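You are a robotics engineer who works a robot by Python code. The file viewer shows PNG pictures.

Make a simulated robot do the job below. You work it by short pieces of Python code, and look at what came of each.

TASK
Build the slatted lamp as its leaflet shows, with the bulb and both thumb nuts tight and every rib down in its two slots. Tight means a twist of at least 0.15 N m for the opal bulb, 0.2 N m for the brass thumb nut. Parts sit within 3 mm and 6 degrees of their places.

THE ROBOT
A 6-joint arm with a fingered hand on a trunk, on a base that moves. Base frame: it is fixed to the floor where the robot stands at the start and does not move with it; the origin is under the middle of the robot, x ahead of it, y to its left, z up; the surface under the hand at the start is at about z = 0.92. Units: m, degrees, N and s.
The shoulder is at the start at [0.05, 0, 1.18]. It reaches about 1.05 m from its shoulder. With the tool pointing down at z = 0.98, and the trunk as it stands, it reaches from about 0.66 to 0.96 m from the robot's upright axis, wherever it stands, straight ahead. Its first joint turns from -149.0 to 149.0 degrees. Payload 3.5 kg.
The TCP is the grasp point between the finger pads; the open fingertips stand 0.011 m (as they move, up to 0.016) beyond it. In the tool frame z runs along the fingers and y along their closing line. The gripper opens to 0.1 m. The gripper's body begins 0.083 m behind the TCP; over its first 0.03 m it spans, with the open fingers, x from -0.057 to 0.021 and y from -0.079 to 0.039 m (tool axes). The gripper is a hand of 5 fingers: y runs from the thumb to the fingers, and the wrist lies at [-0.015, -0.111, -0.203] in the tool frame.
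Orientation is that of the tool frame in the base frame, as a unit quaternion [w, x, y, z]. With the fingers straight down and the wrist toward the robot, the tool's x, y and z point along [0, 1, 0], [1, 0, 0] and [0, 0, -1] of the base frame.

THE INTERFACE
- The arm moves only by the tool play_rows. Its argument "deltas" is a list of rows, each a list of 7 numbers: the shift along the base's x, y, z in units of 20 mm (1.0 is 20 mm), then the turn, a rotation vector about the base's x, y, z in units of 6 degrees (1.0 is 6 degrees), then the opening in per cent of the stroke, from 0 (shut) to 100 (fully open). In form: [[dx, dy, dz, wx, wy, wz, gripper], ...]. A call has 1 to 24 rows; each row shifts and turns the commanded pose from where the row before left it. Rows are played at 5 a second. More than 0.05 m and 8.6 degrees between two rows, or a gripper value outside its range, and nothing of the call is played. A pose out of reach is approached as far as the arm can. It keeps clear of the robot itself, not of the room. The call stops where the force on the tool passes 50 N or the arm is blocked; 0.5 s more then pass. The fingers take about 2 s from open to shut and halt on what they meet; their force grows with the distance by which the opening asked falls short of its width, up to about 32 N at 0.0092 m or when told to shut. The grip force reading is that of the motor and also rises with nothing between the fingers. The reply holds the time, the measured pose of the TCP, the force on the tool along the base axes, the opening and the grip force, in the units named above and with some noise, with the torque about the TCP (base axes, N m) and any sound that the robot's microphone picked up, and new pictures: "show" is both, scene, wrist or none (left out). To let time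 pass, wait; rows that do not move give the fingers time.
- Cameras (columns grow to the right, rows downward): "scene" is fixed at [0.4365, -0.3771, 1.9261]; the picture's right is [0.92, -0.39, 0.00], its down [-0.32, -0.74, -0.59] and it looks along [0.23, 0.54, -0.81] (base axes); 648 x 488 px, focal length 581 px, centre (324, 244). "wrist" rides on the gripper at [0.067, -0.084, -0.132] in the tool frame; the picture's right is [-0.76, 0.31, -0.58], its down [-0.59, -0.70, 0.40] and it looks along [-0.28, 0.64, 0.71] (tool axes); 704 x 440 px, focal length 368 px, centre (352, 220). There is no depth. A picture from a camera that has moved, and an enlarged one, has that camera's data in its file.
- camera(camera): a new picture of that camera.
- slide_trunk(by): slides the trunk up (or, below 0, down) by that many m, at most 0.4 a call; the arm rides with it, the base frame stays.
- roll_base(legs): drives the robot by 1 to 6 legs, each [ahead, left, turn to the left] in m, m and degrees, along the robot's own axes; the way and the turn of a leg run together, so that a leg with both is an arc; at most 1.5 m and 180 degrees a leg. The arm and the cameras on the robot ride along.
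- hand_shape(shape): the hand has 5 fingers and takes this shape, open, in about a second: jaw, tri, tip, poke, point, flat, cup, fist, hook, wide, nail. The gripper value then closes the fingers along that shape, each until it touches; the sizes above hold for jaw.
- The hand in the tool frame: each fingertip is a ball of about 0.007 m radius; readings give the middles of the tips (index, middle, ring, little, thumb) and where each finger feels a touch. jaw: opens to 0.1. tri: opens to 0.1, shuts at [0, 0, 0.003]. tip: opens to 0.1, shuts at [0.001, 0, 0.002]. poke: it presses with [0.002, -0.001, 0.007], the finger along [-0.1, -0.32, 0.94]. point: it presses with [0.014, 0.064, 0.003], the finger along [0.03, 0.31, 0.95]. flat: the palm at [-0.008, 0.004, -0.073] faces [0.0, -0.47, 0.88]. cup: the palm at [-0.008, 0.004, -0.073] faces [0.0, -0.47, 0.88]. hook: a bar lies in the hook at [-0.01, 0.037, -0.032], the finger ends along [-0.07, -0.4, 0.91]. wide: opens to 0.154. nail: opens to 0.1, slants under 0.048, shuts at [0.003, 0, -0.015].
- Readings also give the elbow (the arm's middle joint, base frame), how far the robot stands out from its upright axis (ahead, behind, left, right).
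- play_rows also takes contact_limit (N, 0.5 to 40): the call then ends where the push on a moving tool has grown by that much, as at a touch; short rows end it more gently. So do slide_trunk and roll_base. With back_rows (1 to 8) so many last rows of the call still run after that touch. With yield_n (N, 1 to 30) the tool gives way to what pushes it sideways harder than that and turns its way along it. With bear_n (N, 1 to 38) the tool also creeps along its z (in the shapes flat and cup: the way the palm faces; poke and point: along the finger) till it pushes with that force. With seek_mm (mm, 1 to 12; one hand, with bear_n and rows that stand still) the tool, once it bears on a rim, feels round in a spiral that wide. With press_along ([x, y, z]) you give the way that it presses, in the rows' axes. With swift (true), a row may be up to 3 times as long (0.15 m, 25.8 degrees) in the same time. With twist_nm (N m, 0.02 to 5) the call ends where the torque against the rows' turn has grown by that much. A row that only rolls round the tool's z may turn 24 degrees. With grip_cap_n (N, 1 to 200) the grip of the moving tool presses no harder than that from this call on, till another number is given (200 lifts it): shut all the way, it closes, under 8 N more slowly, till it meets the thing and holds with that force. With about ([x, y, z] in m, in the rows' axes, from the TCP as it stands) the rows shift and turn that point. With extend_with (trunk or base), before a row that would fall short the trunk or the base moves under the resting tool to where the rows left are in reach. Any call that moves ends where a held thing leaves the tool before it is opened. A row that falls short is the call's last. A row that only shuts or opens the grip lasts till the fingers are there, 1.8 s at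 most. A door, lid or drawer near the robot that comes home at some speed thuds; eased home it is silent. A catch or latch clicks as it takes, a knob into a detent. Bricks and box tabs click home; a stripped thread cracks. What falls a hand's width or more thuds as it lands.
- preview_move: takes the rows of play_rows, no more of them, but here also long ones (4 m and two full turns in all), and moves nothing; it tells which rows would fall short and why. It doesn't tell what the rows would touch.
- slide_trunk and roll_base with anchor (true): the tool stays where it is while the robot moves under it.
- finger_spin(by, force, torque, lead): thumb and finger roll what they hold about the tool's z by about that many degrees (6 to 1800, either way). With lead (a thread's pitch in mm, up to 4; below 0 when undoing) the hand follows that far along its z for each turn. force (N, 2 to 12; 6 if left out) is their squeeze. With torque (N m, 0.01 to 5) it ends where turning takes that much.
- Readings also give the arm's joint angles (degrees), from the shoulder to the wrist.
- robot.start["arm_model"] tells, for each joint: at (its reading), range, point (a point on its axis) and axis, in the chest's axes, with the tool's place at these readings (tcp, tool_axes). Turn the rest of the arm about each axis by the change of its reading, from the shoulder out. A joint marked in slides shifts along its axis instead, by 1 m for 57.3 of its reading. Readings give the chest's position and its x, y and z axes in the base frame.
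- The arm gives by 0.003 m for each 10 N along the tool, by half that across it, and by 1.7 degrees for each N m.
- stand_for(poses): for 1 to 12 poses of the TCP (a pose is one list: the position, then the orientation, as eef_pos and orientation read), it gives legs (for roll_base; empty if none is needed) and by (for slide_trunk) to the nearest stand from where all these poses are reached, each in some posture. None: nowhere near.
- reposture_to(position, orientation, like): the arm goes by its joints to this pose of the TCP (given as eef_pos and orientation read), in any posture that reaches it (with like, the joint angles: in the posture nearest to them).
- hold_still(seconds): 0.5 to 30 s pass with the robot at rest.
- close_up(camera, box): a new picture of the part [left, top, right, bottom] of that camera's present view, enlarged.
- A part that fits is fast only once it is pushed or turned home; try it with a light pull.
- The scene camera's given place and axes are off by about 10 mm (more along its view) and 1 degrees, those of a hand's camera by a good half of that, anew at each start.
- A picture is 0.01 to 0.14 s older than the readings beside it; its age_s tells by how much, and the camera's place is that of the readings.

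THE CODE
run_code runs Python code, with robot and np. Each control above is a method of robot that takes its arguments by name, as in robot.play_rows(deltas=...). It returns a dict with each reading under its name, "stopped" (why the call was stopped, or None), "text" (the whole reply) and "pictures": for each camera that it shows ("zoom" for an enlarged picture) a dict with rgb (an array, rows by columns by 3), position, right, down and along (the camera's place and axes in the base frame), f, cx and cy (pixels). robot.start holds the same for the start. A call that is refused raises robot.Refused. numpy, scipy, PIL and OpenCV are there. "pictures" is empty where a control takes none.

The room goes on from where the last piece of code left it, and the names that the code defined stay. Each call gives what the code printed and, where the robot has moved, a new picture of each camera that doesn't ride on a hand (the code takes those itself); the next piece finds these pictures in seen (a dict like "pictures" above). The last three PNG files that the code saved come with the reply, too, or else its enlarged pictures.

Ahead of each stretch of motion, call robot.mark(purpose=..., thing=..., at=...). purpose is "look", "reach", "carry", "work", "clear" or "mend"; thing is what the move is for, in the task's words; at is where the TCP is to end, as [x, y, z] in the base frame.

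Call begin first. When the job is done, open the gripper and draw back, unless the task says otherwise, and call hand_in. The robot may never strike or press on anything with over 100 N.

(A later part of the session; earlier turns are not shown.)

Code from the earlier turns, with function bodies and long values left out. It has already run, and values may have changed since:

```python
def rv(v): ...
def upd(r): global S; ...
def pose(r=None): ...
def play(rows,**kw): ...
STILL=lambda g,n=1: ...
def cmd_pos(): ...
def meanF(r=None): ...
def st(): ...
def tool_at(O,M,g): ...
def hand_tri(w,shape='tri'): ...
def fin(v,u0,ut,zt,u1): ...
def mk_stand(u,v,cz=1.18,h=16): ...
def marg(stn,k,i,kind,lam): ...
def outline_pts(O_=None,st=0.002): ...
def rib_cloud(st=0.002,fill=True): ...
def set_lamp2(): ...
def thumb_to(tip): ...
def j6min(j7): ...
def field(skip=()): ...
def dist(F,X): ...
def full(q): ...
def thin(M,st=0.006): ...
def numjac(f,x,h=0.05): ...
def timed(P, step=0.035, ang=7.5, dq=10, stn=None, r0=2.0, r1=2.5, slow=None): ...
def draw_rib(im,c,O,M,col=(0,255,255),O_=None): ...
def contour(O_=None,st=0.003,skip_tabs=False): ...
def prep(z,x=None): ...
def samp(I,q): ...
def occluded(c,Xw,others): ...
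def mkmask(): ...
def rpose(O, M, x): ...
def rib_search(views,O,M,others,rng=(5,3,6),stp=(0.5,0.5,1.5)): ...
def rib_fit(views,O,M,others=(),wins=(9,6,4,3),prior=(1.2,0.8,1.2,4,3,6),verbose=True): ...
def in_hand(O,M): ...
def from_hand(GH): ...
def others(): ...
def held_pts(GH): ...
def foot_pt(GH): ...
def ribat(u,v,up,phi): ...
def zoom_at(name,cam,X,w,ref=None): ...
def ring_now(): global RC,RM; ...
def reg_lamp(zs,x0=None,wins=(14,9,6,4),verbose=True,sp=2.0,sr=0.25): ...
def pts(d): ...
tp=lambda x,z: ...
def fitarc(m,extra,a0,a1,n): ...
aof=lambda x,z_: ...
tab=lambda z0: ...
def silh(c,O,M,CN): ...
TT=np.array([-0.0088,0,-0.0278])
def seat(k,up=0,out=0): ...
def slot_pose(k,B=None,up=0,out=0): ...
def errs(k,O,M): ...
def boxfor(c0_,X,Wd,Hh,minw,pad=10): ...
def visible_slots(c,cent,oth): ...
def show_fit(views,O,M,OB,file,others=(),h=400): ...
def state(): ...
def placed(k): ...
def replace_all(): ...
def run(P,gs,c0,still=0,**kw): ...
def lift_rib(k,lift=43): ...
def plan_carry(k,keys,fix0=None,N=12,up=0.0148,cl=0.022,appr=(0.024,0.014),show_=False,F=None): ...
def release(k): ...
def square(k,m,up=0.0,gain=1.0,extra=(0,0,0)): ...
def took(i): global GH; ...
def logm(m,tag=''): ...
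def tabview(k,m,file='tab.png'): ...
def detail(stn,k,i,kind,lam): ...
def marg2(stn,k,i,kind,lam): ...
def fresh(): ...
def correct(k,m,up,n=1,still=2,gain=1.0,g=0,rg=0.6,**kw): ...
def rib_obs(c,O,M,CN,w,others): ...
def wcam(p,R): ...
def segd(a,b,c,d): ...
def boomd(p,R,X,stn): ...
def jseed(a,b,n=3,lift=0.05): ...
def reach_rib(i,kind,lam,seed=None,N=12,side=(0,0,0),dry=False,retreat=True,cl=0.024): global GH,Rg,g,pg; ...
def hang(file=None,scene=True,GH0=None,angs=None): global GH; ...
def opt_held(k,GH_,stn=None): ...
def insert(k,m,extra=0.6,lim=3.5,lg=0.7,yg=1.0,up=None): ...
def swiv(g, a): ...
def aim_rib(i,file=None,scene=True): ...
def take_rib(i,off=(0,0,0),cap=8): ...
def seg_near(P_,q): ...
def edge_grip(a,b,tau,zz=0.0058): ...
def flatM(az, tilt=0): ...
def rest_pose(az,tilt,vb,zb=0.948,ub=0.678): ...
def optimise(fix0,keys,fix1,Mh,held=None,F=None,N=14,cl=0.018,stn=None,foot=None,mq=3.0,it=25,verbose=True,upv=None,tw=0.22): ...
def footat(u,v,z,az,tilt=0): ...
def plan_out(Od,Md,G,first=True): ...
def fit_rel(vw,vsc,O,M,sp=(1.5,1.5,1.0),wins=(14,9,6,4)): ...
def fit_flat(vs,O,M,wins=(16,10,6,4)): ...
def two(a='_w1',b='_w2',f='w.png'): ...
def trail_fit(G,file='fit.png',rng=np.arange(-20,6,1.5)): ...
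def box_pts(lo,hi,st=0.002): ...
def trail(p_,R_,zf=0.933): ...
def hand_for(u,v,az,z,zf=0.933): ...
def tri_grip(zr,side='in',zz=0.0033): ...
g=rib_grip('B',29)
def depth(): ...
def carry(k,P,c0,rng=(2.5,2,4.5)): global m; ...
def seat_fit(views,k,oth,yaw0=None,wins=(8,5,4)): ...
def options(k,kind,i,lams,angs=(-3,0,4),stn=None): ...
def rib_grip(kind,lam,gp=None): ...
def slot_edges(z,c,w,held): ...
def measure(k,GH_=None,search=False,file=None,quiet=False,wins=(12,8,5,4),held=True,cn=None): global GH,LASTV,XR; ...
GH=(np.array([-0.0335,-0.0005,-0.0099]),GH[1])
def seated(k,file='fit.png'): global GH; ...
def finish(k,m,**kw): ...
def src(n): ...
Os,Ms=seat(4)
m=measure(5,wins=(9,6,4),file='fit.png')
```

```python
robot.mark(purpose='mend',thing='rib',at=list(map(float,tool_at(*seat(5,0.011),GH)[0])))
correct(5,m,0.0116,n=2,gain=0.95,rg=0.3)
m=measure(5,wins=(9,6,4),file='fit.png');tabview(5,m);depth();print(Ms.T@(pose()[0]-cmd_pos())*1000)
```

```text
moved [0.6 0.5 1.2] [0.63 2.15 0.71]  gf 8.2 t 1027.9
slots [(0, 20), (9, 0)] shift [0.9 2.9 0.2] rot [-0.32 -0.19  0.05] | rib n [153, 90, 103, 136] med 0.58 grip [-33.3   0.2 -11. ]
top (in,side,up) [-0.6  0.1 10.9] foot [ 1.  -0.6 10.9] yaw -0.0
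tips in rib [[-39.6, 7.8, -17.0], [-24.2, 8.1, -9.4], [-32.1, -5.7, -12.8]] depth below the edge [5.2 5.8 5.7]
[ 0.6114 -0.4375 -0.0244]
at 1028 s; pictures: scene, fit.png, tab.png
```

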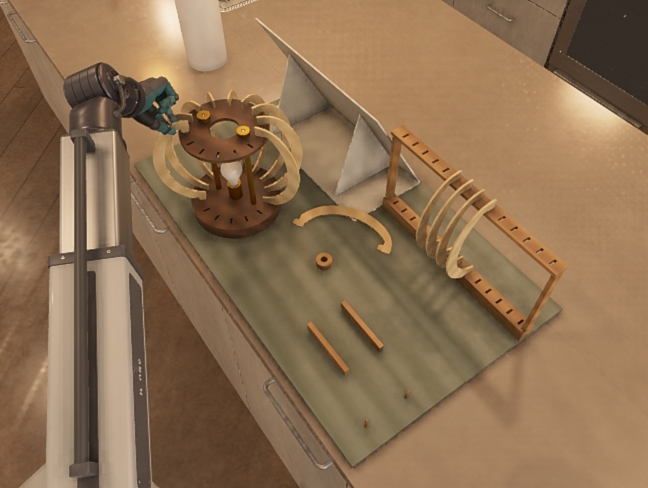

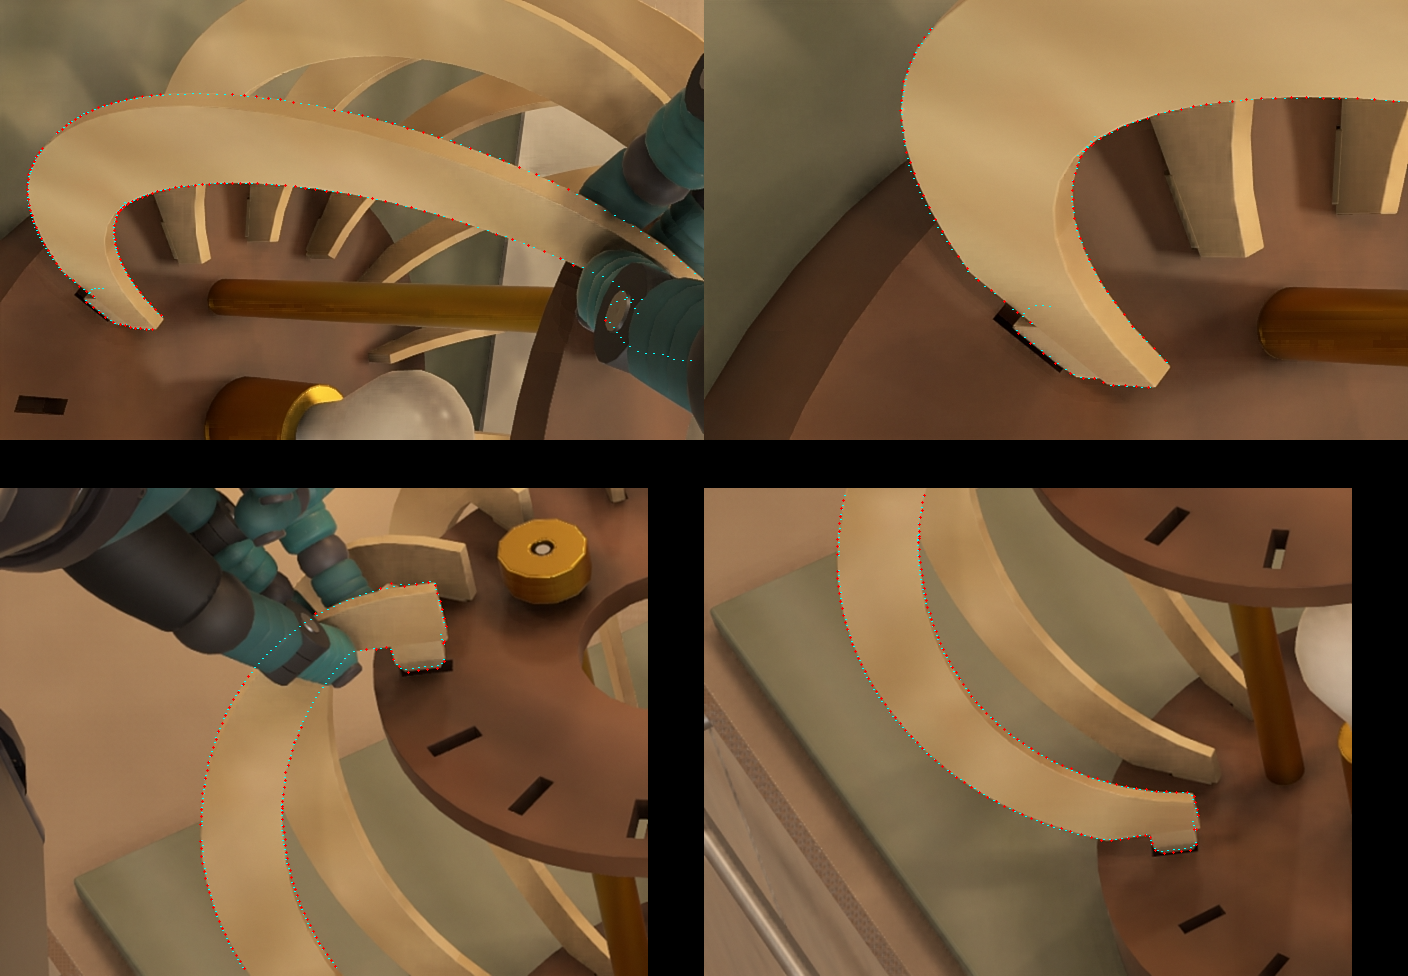

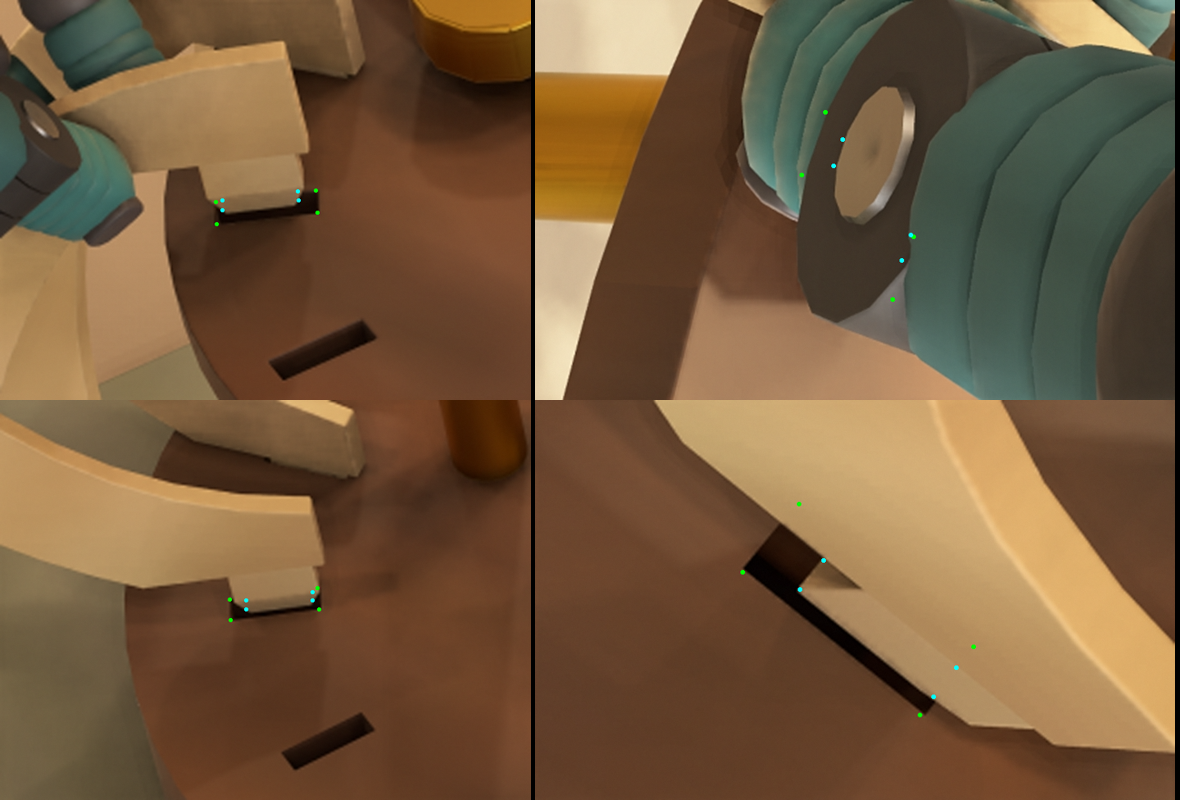

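```python
def insert(k,m,extra=0.6,lim=3.5,lg=0.7,yg=1.0,up=None,rg=0.0,bias=(0,0),g=0):
    O,M=m[:2];Os,Ms=seat(k);res=(pose()[0]-cmd_pos())*1000;up=m[2][2] if up is None else up;D=up+extra-res[2]*0.7;n=int(np.ceil(D/2.2))
    rows=np.zeros((n,7));rows[:,2]=-D/n/20;rows[:,6]=g;e=(m[2]+m[3])/2;lat=Ms@np.r_[-e[:2]*lg+np.array(bias),0]+rg*res;rows[0,:2]=lat[:2]/20
    a=-m[4]*yg if abs(m[4])>0.8 else 0;ax=O+M@TT;d=(rv([0,0,a])-np.eye(3))@(m[5]-ax);rows[:2,:2]+=d[:2]/2/0.02;rows[:2,5]=a/2/6
    robot.mark(purpose='work',thing='rib',at=list(map(float,tool_at(Os,Ms,GH)[0])));p0=pose()[0]
    r=play(rows.tolist()+STILL(g,2),contact_limit=lim);print('insert',round(D,1),'went',(Ms.T@(pose()[0]-p0)*1000).round(1),(r['stopped'] or 'full way')[:18],'F',meanF().round(1),'gf',r['grip_force'],'t',r['time'],[l for l in r['text'].split('\n') if l.startswith('sound')]);return r
x=finish(5,m,extra=0.0,lg=0.9,bias=(0,0.2));print(S['contact_force'])
```

```text
insert 11.0 went [ -0.1  -0.1 -11.6] full way F [ 1.3 -0.6  1. ] gf 8.2 t 1029.5 []
open [ 13.7  14.1 -14. ]
seat k=5: yaw -0.8 up 0.5 in -0.4 side 0.4 tilt -0.18 -0.25 inliers 366/467
tips in rib frame [[-37.4, 11.9, -19.8], [-22.6, 12.8, -12.3], [-30.5, -15.6, -15.7]]
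[-0.3, -1.1, 0.8]
at 1031 s; pictures: scene, fit.png
```

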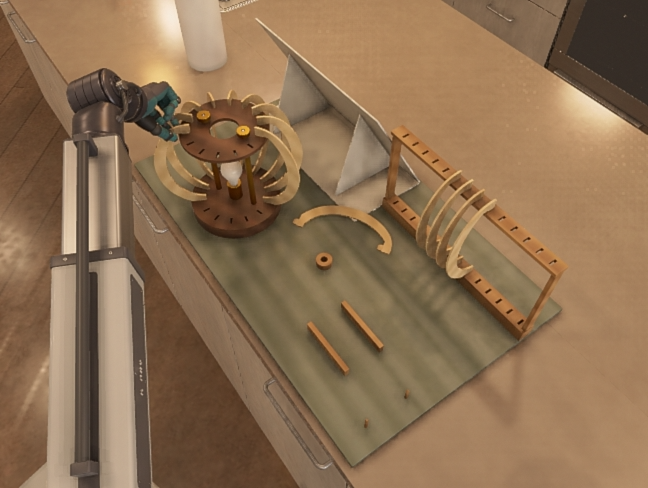

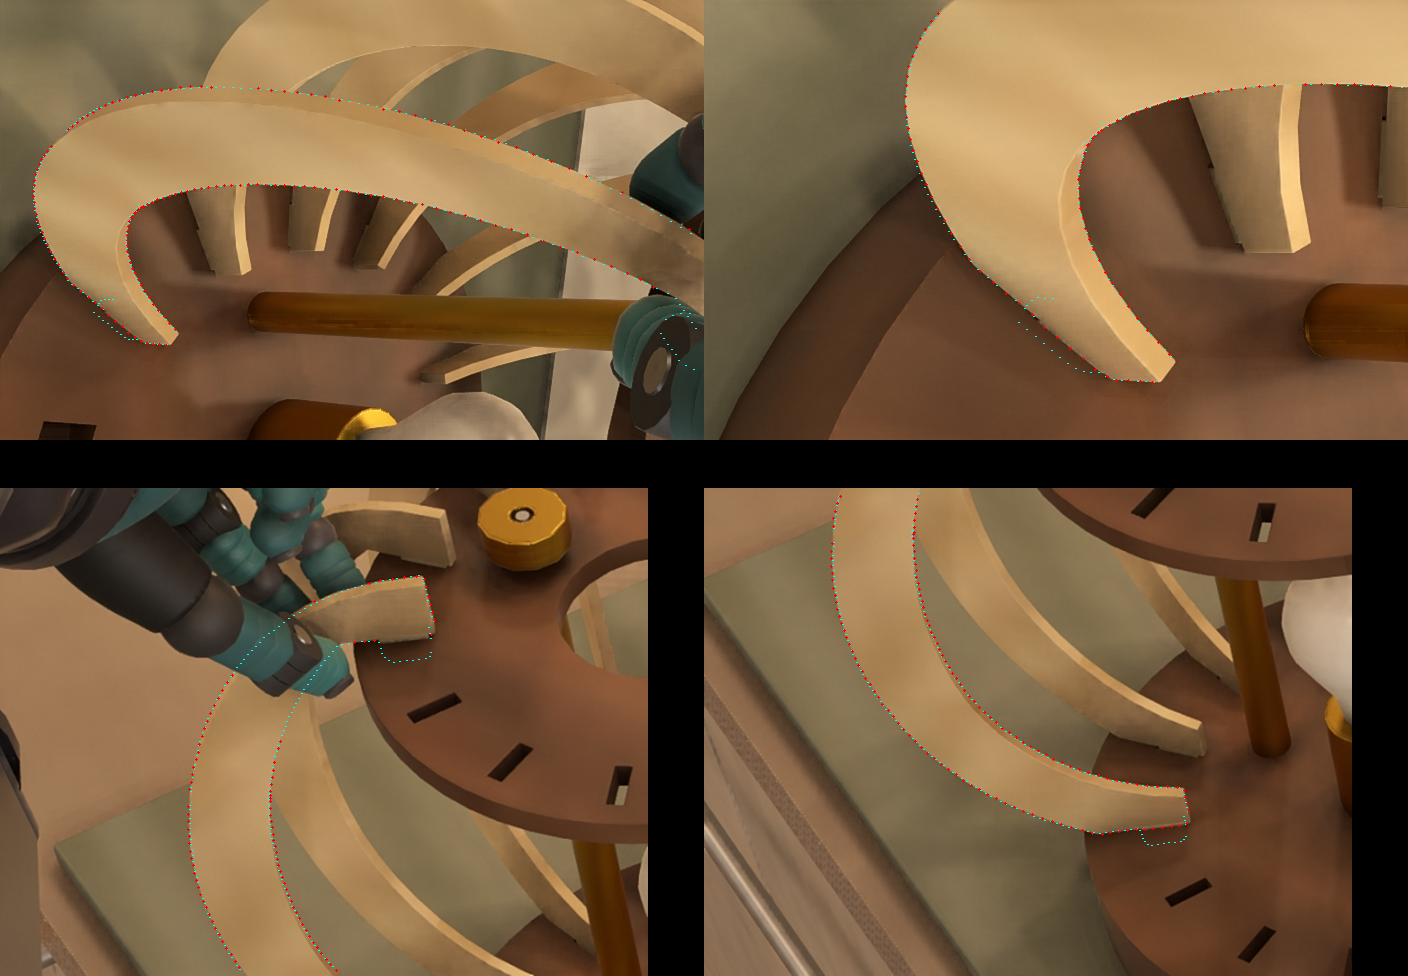

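```python
r=reach_rib(6,'A',28,side=seat(5)[1][:,1]*0.001)
d,yw=aim_rib(6,'fit.png',scene=False)
```

```text
n 13 qmin [-45.9 105.8   7.7 -17.4 -74.  -87.4] qmax [  3.3 110.9  10.3  31.8 -66.8 -15.4] dq 6.2 clear (0.0301, 'L5', 'f02') at 0
cost 10.1 margin 11.1 rows 17 clear [30, 48, 52, 50, 60, 72, 91, 107, 88, 80, 88, 59, 33] zmax 1.231
t 1035.0 stop None at [0.9266 0.0024 1.176 ] err mm [-0.6  1.5 -0.7] deg [ 0.   -0.07  0.18] F [-0.5  0.7  0. ] w 0.01 gf 0.2
tips y [ 12.1  11.7 -12.5]
rib seen at [ 0.9 -1.  -0. ] yaw 0.1 inl 111 [123]
at 1035 s; pictures: scene, fit.png
```

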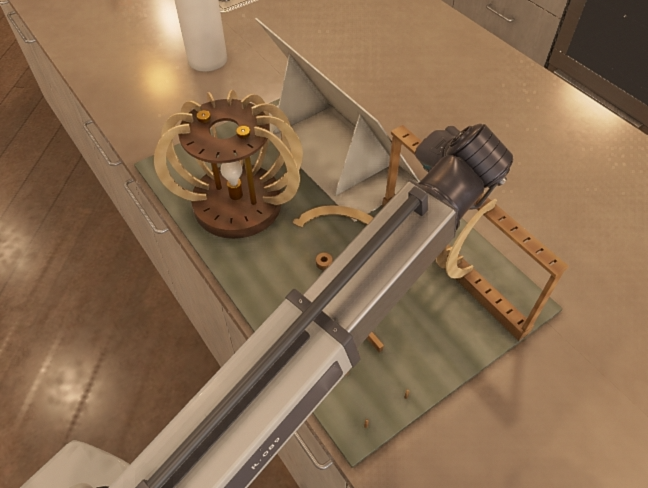

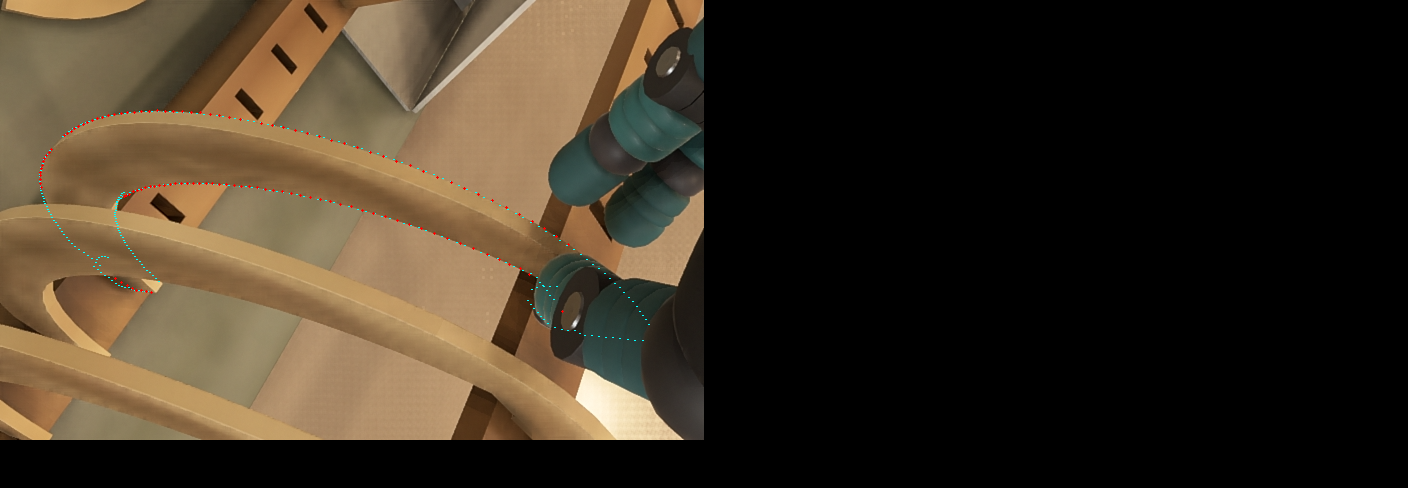

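```python
take_rib(6,off=(-1.8,-0.3,-1.3))
lift_rib(6)
hang('fit.png',GH0=(g[0]+np.array([-0.003,0,0.0]),g[1]),scene=False);depth();opt_held(6,GH)
P,c0,ok=plan_carry(6,[(0.80,0.05,0.045,178),(0.66,0.17,0.04,178),(0.585,0.29,0.035,180)],show_=False,N=14,up=0.0158,appr=(0.026,0.018),cl=0.028);print(ok)
```

```text
near [11.1  8.4 -8.3] 0.2 1037.4
t 1038.3 None at [ 0.9332 -0.0015  1.1612] F [-0.  -0.   0.6] T [0.   0.01 0.  ] w 0.0017 gf 7.9 ['touch: [[0.0096, 0.0038, 0.0017], [-0.0089, 0.0029, 0.0045], -, -, [0.0003, -0.0011, 0.0019]]']
[ 7.6  7.9 -7.3]
t 1040.4 None at [ 0.9326 -0.0012  1.2053] F [ 0.1 -0.2 -0.2] T [-0.   -0.01  0.  ] w 0.0003 gf 8.2 ['touch: [[0.009, 0.003, 0.0018], [-0.0074, 0.0025, 0.0033], -, -, [0.0002, -0.0021, 0.0022]]']
rib fit n [127] med 0.35 x [-4.21  1.37 -0.04  0.3  -2.05  3.41]
tips angle 3.8 best 5.6 hangs [ 0.6 -1.9 -1.4] [55.3 -2.   0.   0. ] grip at [-30.2  -0.8  -9. ]
tips in rib [[-37.3, 6.6, -14.4], [-22.2, 6.0, -7.6], [-28.9, -7.7, -11.3]] depth below the edge [4.5 4.8 5.9]
6 marg [np.float64(26.5), np.float64(26.3)] [-43. 104.   0.   7.   3. -61. -43.] wrist foot [150. 307.] VIS scene [0.096 0.173] (0.0014, 'ring', 't2')
n 21 qmin [-44.1 105.5   4.1   1.1 -75.7 -88.3] qmax [  3.9 113.2  11.   32.4 -62.3 -41.6] dq 3.5 clear (0.0053, 'ring', 'held') at 20
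cost 7.7 margins [15, 14, 13, 11, 9, 10, 10, 11, 13, 15, 17, 16, 17, 18, 19, 20, 22, 24, 26, 27, 27]
clear [25, 26, 28, 45, 71, 80, 62, 52, 54, 62, 80, 75, 60, 50, 46, 48, 51, 33, 13, 6, 5]
every row is in reach

True
at 1040 s; pictures: scene, fit.png
```

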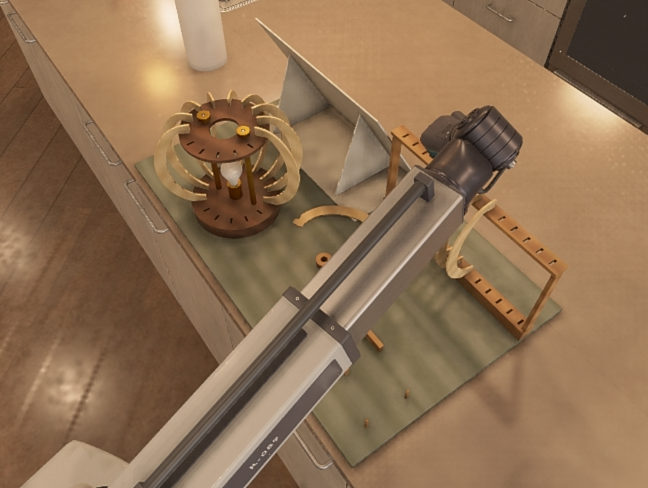

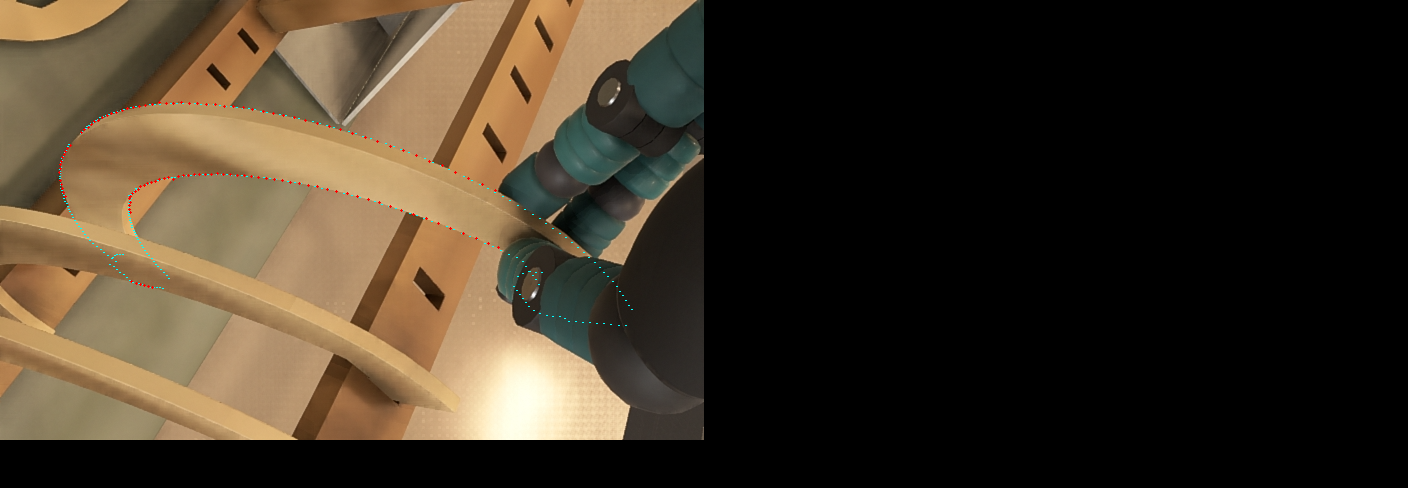

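```python
carry(6,P,c0);tabview(6,m)
```

```text
t 1045.1 stop None at [0.5885 0.358  1.1791] err mm [1.5 0.2 0.3] deg [ 0.1  -0.06 -0.38] F [-0.7  1.   0. ] w 0.0056 gf 7.5
[-42.4, 105.6, 0.0, 6.8, 2.6, -62.2, -42.9] [ 7.6  7.7 -6.9]
slots [(0, 30), (17, 0)] shift [ 1.1  2.1 -0.1] rot [-0.11 -0.07 -0.05] | rib n [162, 90, 68, 106] med 0.54 grip [-31.3   0.3 -10.8]
top (in,side,up) [ 2.8  0.5 16.6] foot [-4.4 -3.6 16.8] yaw -0.2
tips in rib [[-38.1, 7.7, -16.3], [-22.1, 8.2, -9.3], [-30.0, -6.6, -12.2]] depth below the edge [5.6 6.5 6.2]
at 1045 s; pictures: scene, fit.png, tab.png
```

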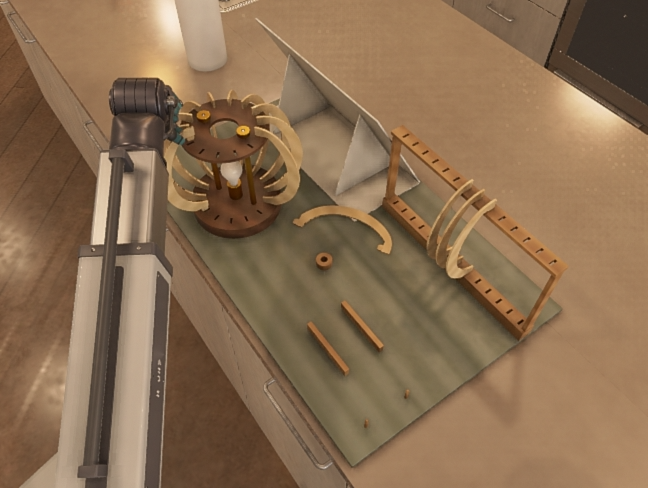

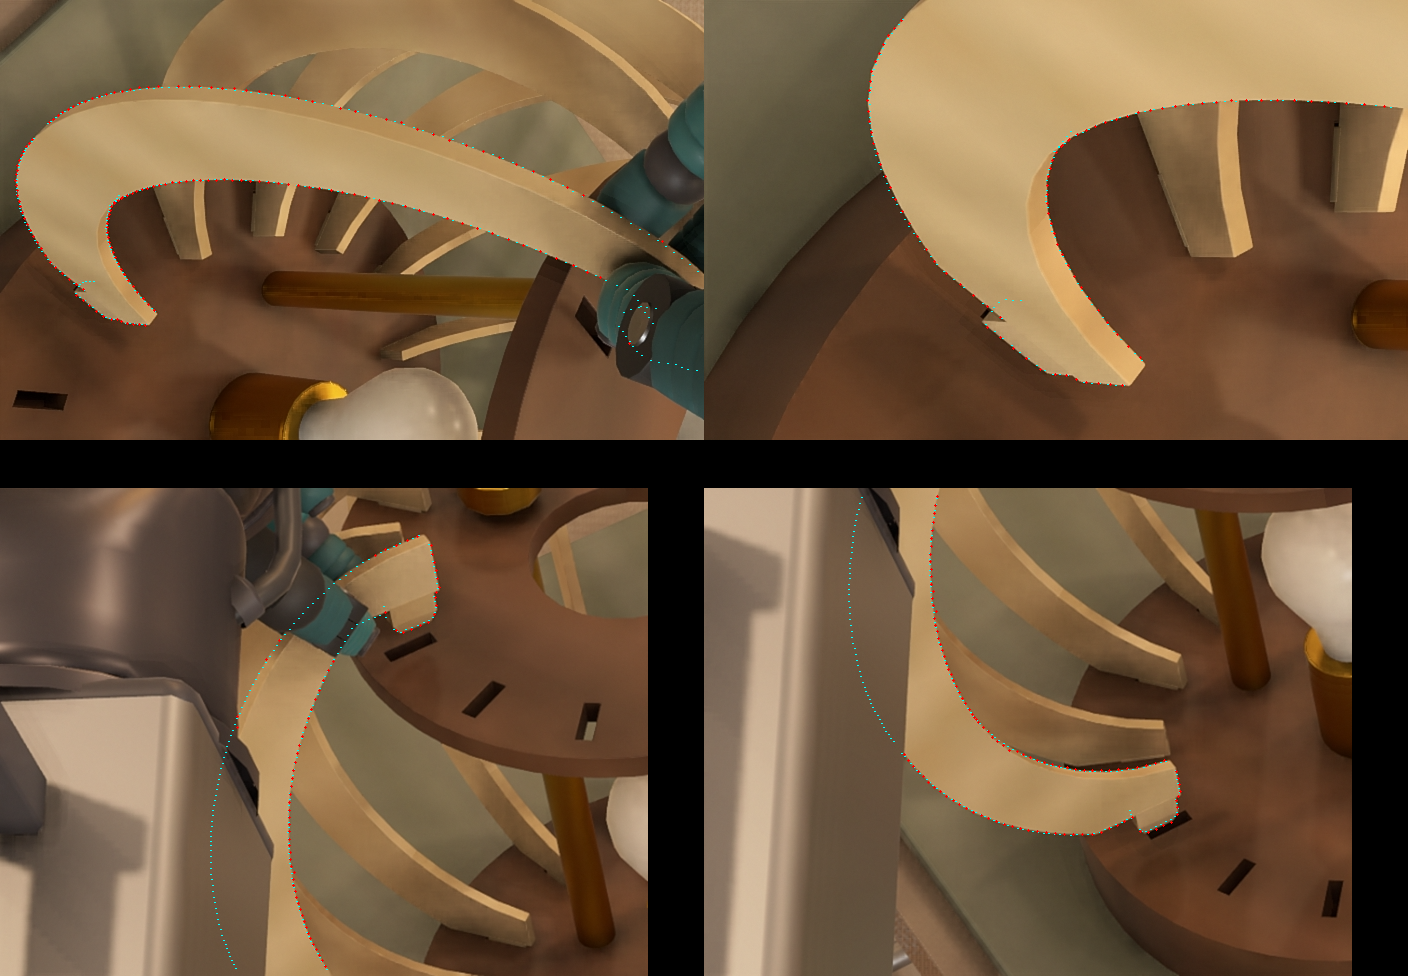

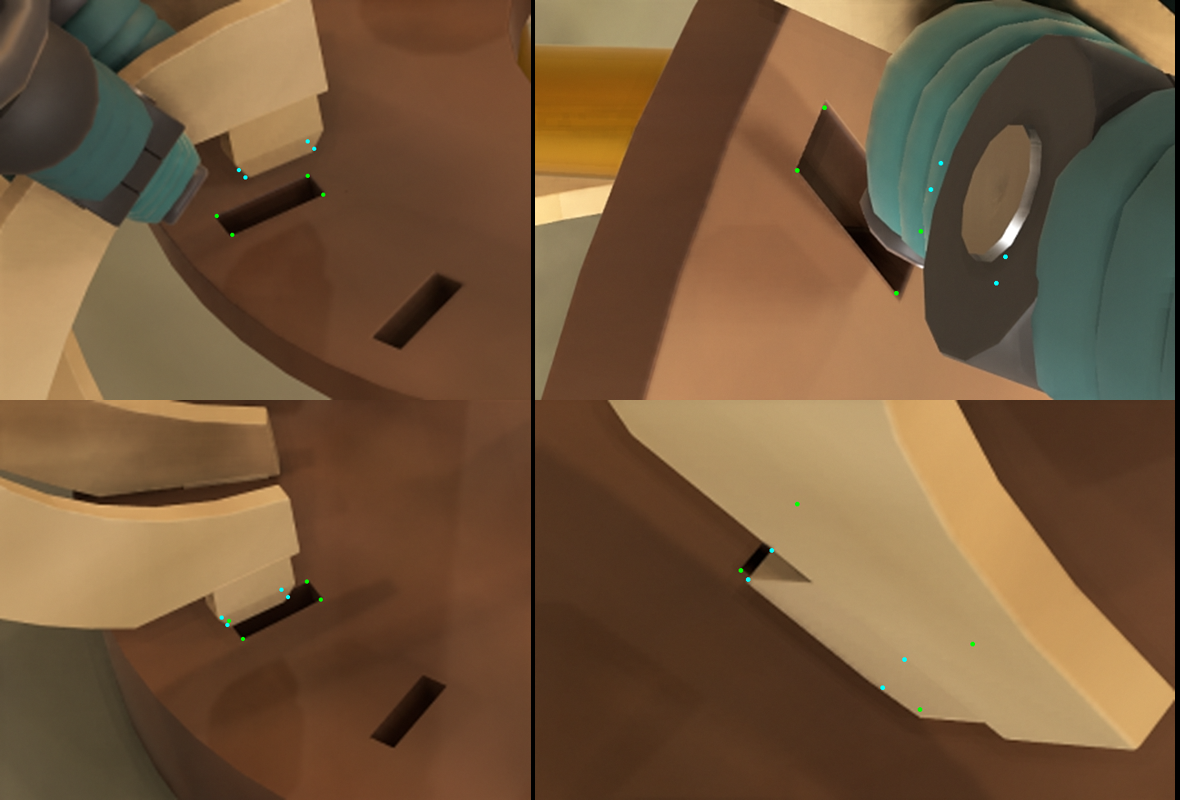

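```python
correct(6,m,0.0118,n=2,gain=0.95,rg=0.5)
m=measure(6,wins=(9,6,4),file='fit.png');tabview(6,m);depth();print(seat(6)[1].T@(pose()[0]-cmd_pos())*1000)
```

```text
moved [-2.5 -1.  -5.3] [ 1.19 -2.02  0.2 ]  gf 8.2 t 1046.0
slots [(0, 22), (9, 0)] shift [1.8 1.3 0.2] rot [-0.23  0.07 -0.21] | rib n [106, 39, 88, 88] med 0.85 grip [-31.3  -1.1 -11.7]
top (in,side,up) [ 1.3 -1.3 13. ] foot [ 6.4 -2.6 13.1] yaw -0.8
tips in rib [[-37.6, 5.8, -17.0], [-22.2, 6.9, -10.5], [-28.4, -8.0, -13.8]] depth below the edge [6.4 7.6 8.3]
[ 0.6074 -0.9727 -0.4077]
at 1046 s; pictures: scene, fit.png, tab.png
```

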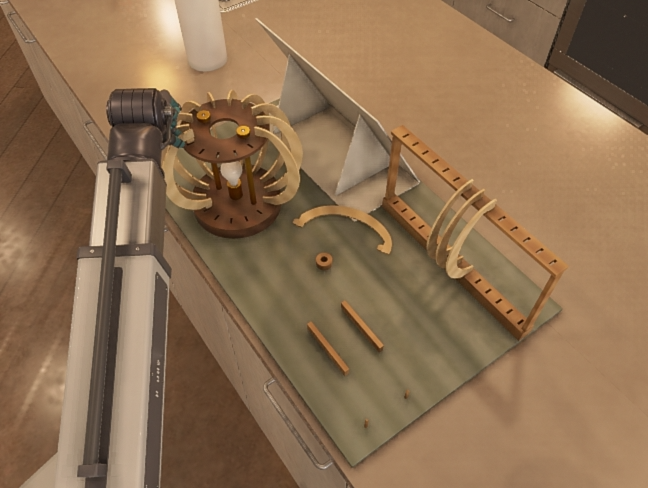

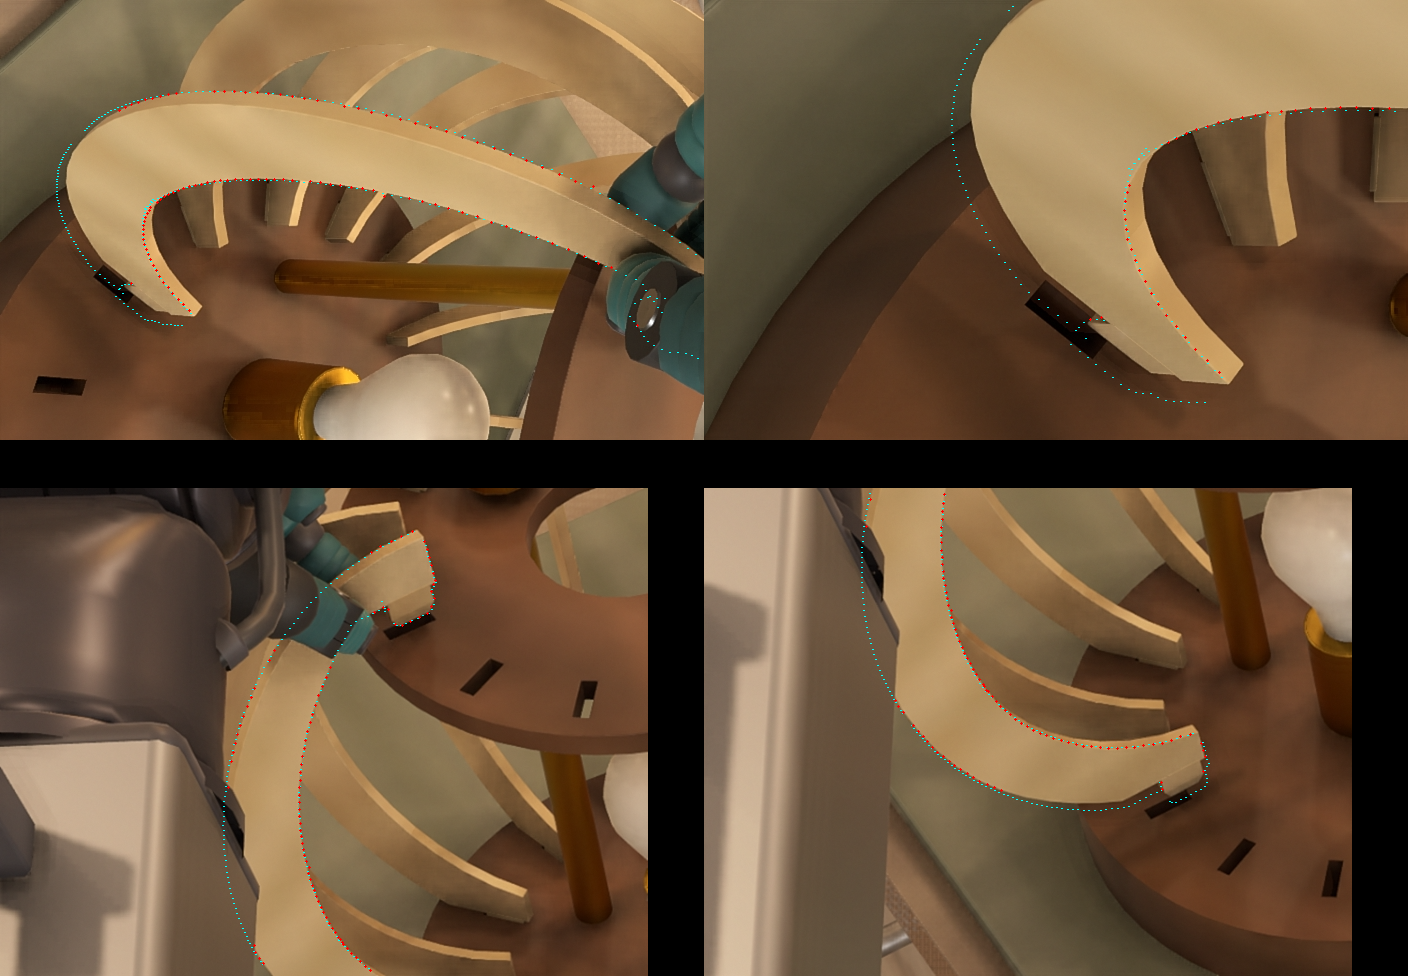

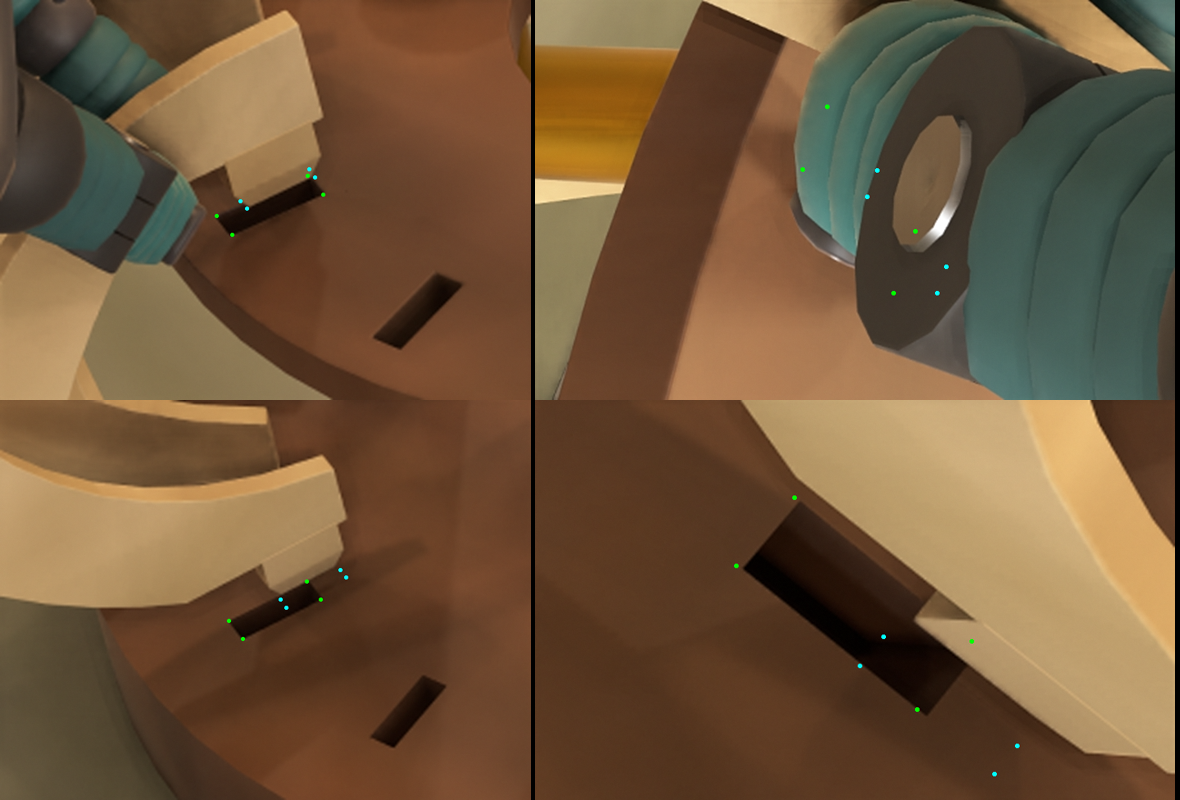

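```python
m=measure(6,search=dict(rng=(2.5,2,3)),file='fit.png');tabview(6,m);depth();print(S['fingertips'],S['grip_force'])
```

```text
slots [(0, 25), (9, 0)] shift [ 1.2  0.2 -0.3] rot [-0.18 -0.03  0.04] | rib n [158, 89, 84, 113] med 0.49 grip [-32.   -1.  -12.2]
top (in,side,up) [ 1.2 -1.1 13.4] foot [ 6.8  1.1 13.5] yaw 0.3
tips in rib [[-38.2, 5.9, -17.7], [-22.7, 6.8, -11.2], [-29.2, -8.0, -14.2]] depth below the edge [6.6 8.  8.3]
[[0.0079, 0.0071, 0.0021], [-0.0089, 0.0077, 0.0032], [-0.023, -0.0206, -0.0552], [-0.0314, -0.017, -0.0616], [-0.0015, -0.007, 0.003]] 8.2
at 1046 s; pictures: fit.png, tab.png
```

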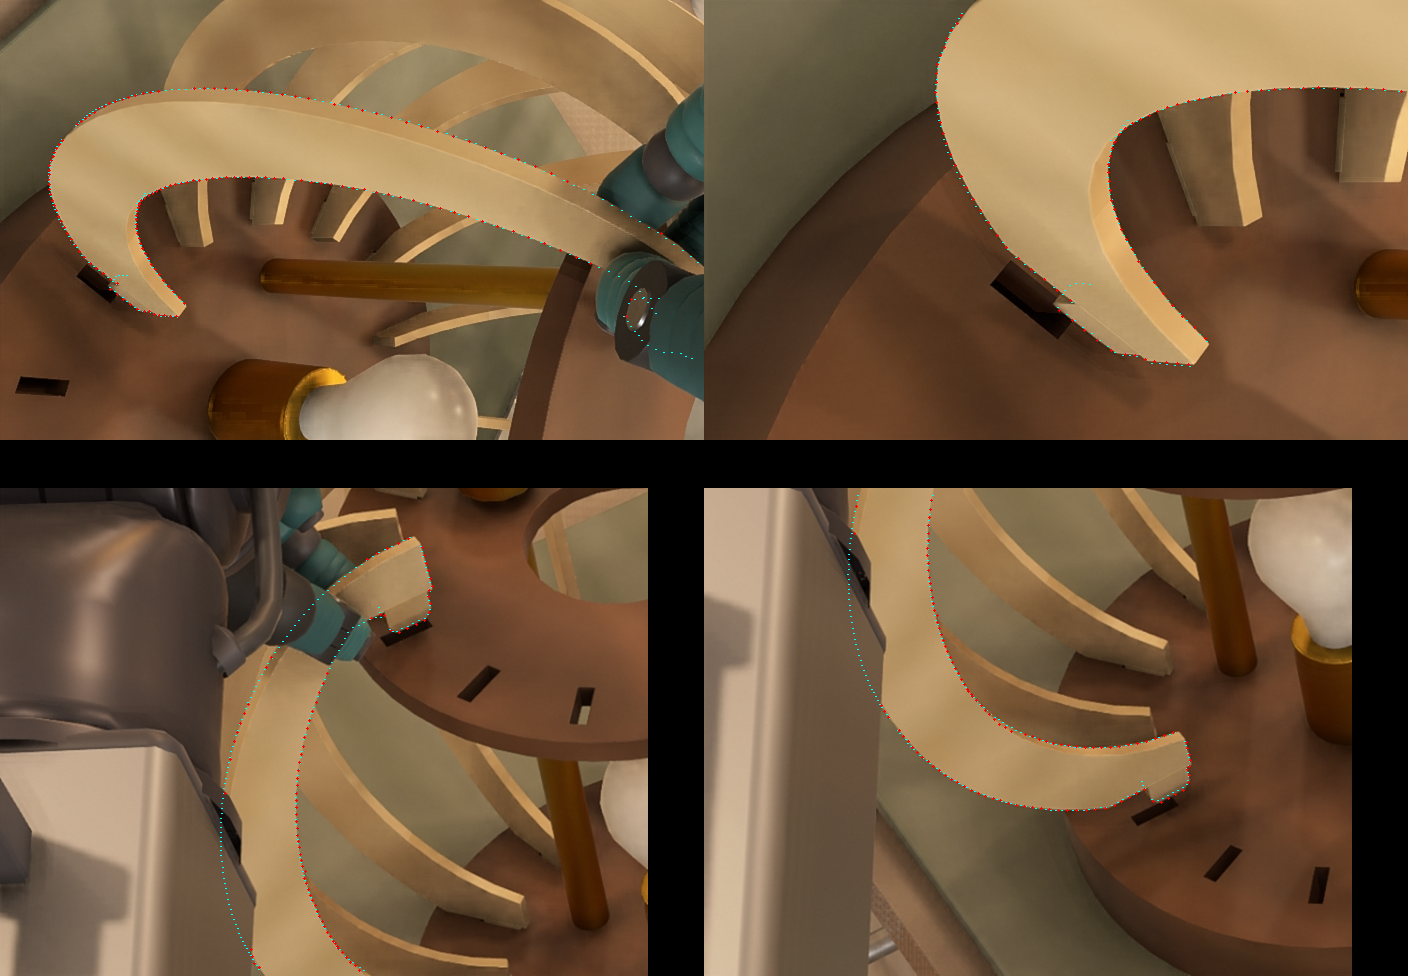

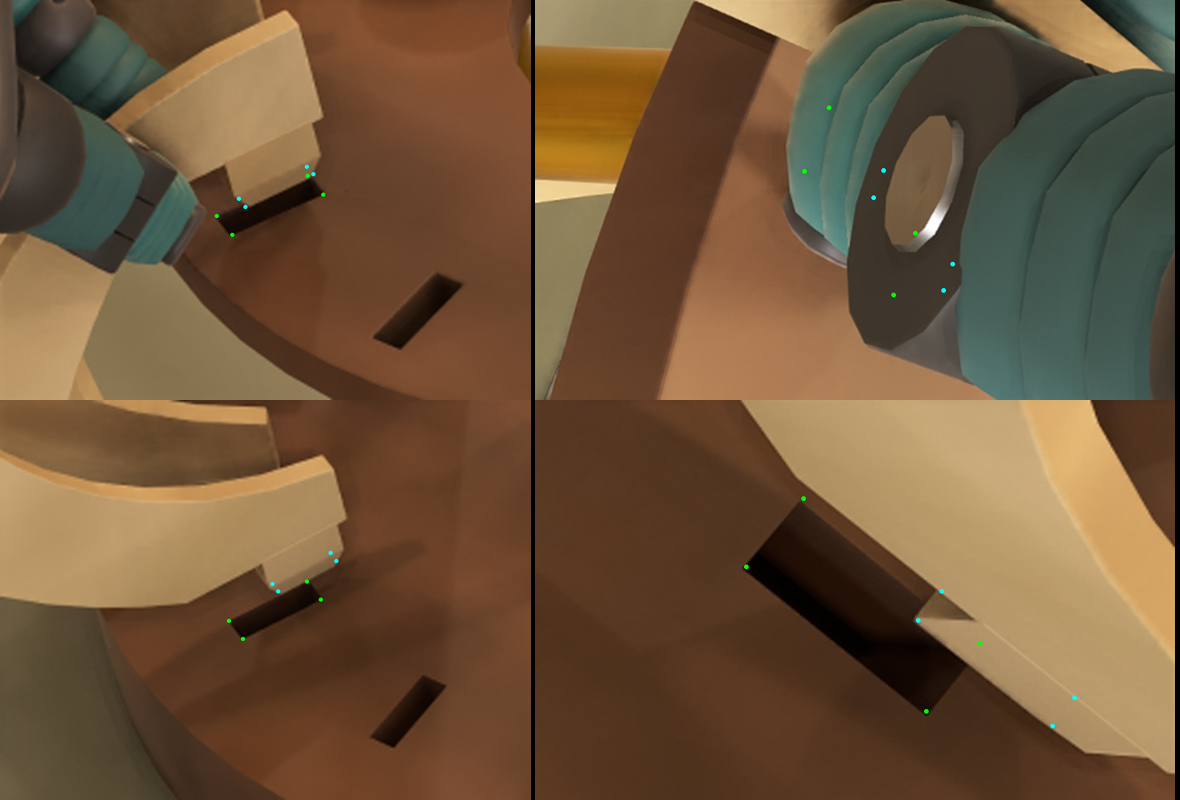

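```python
correct(6,m,0.0118,n=1,gain=0.95,rg=0.3)
m=measure(6,search=dict(rng=(1.5,1.5,1.5)),file='fit.png');tabview(6,m);depth();print(seat(6)[1].T@(pose()[0]-cmd_pos())*1000)
```

```text
moved [-0.6  1.1 -1. ] [-0.63  1.56 -0.29]  gf 8.4 t 1046.7
slots [(0, 27), (9, 0)] shift [ 0.5  1.5 -0.4] rot [-0.08 -0.08 -0.04] | rib n [160, 91, 74, 111] med 0.53 grip [-33.6   0.7 -11.4]
top (in,side,up) [-0.2  2.2 10.5] foot [-0.7  4.2 10.5] yaw 3.5
tips in rib [[-39.4, 8.0, -16.9], [-23.9, 8.1, -10.4], [-31.1, -6.4, -13.3]] depth below the edge [5.3 6.9 6.6]
[-0.6791  0.366  -1.0224]
at 1047 s; pictures: scene, fit.png, tab.png
```

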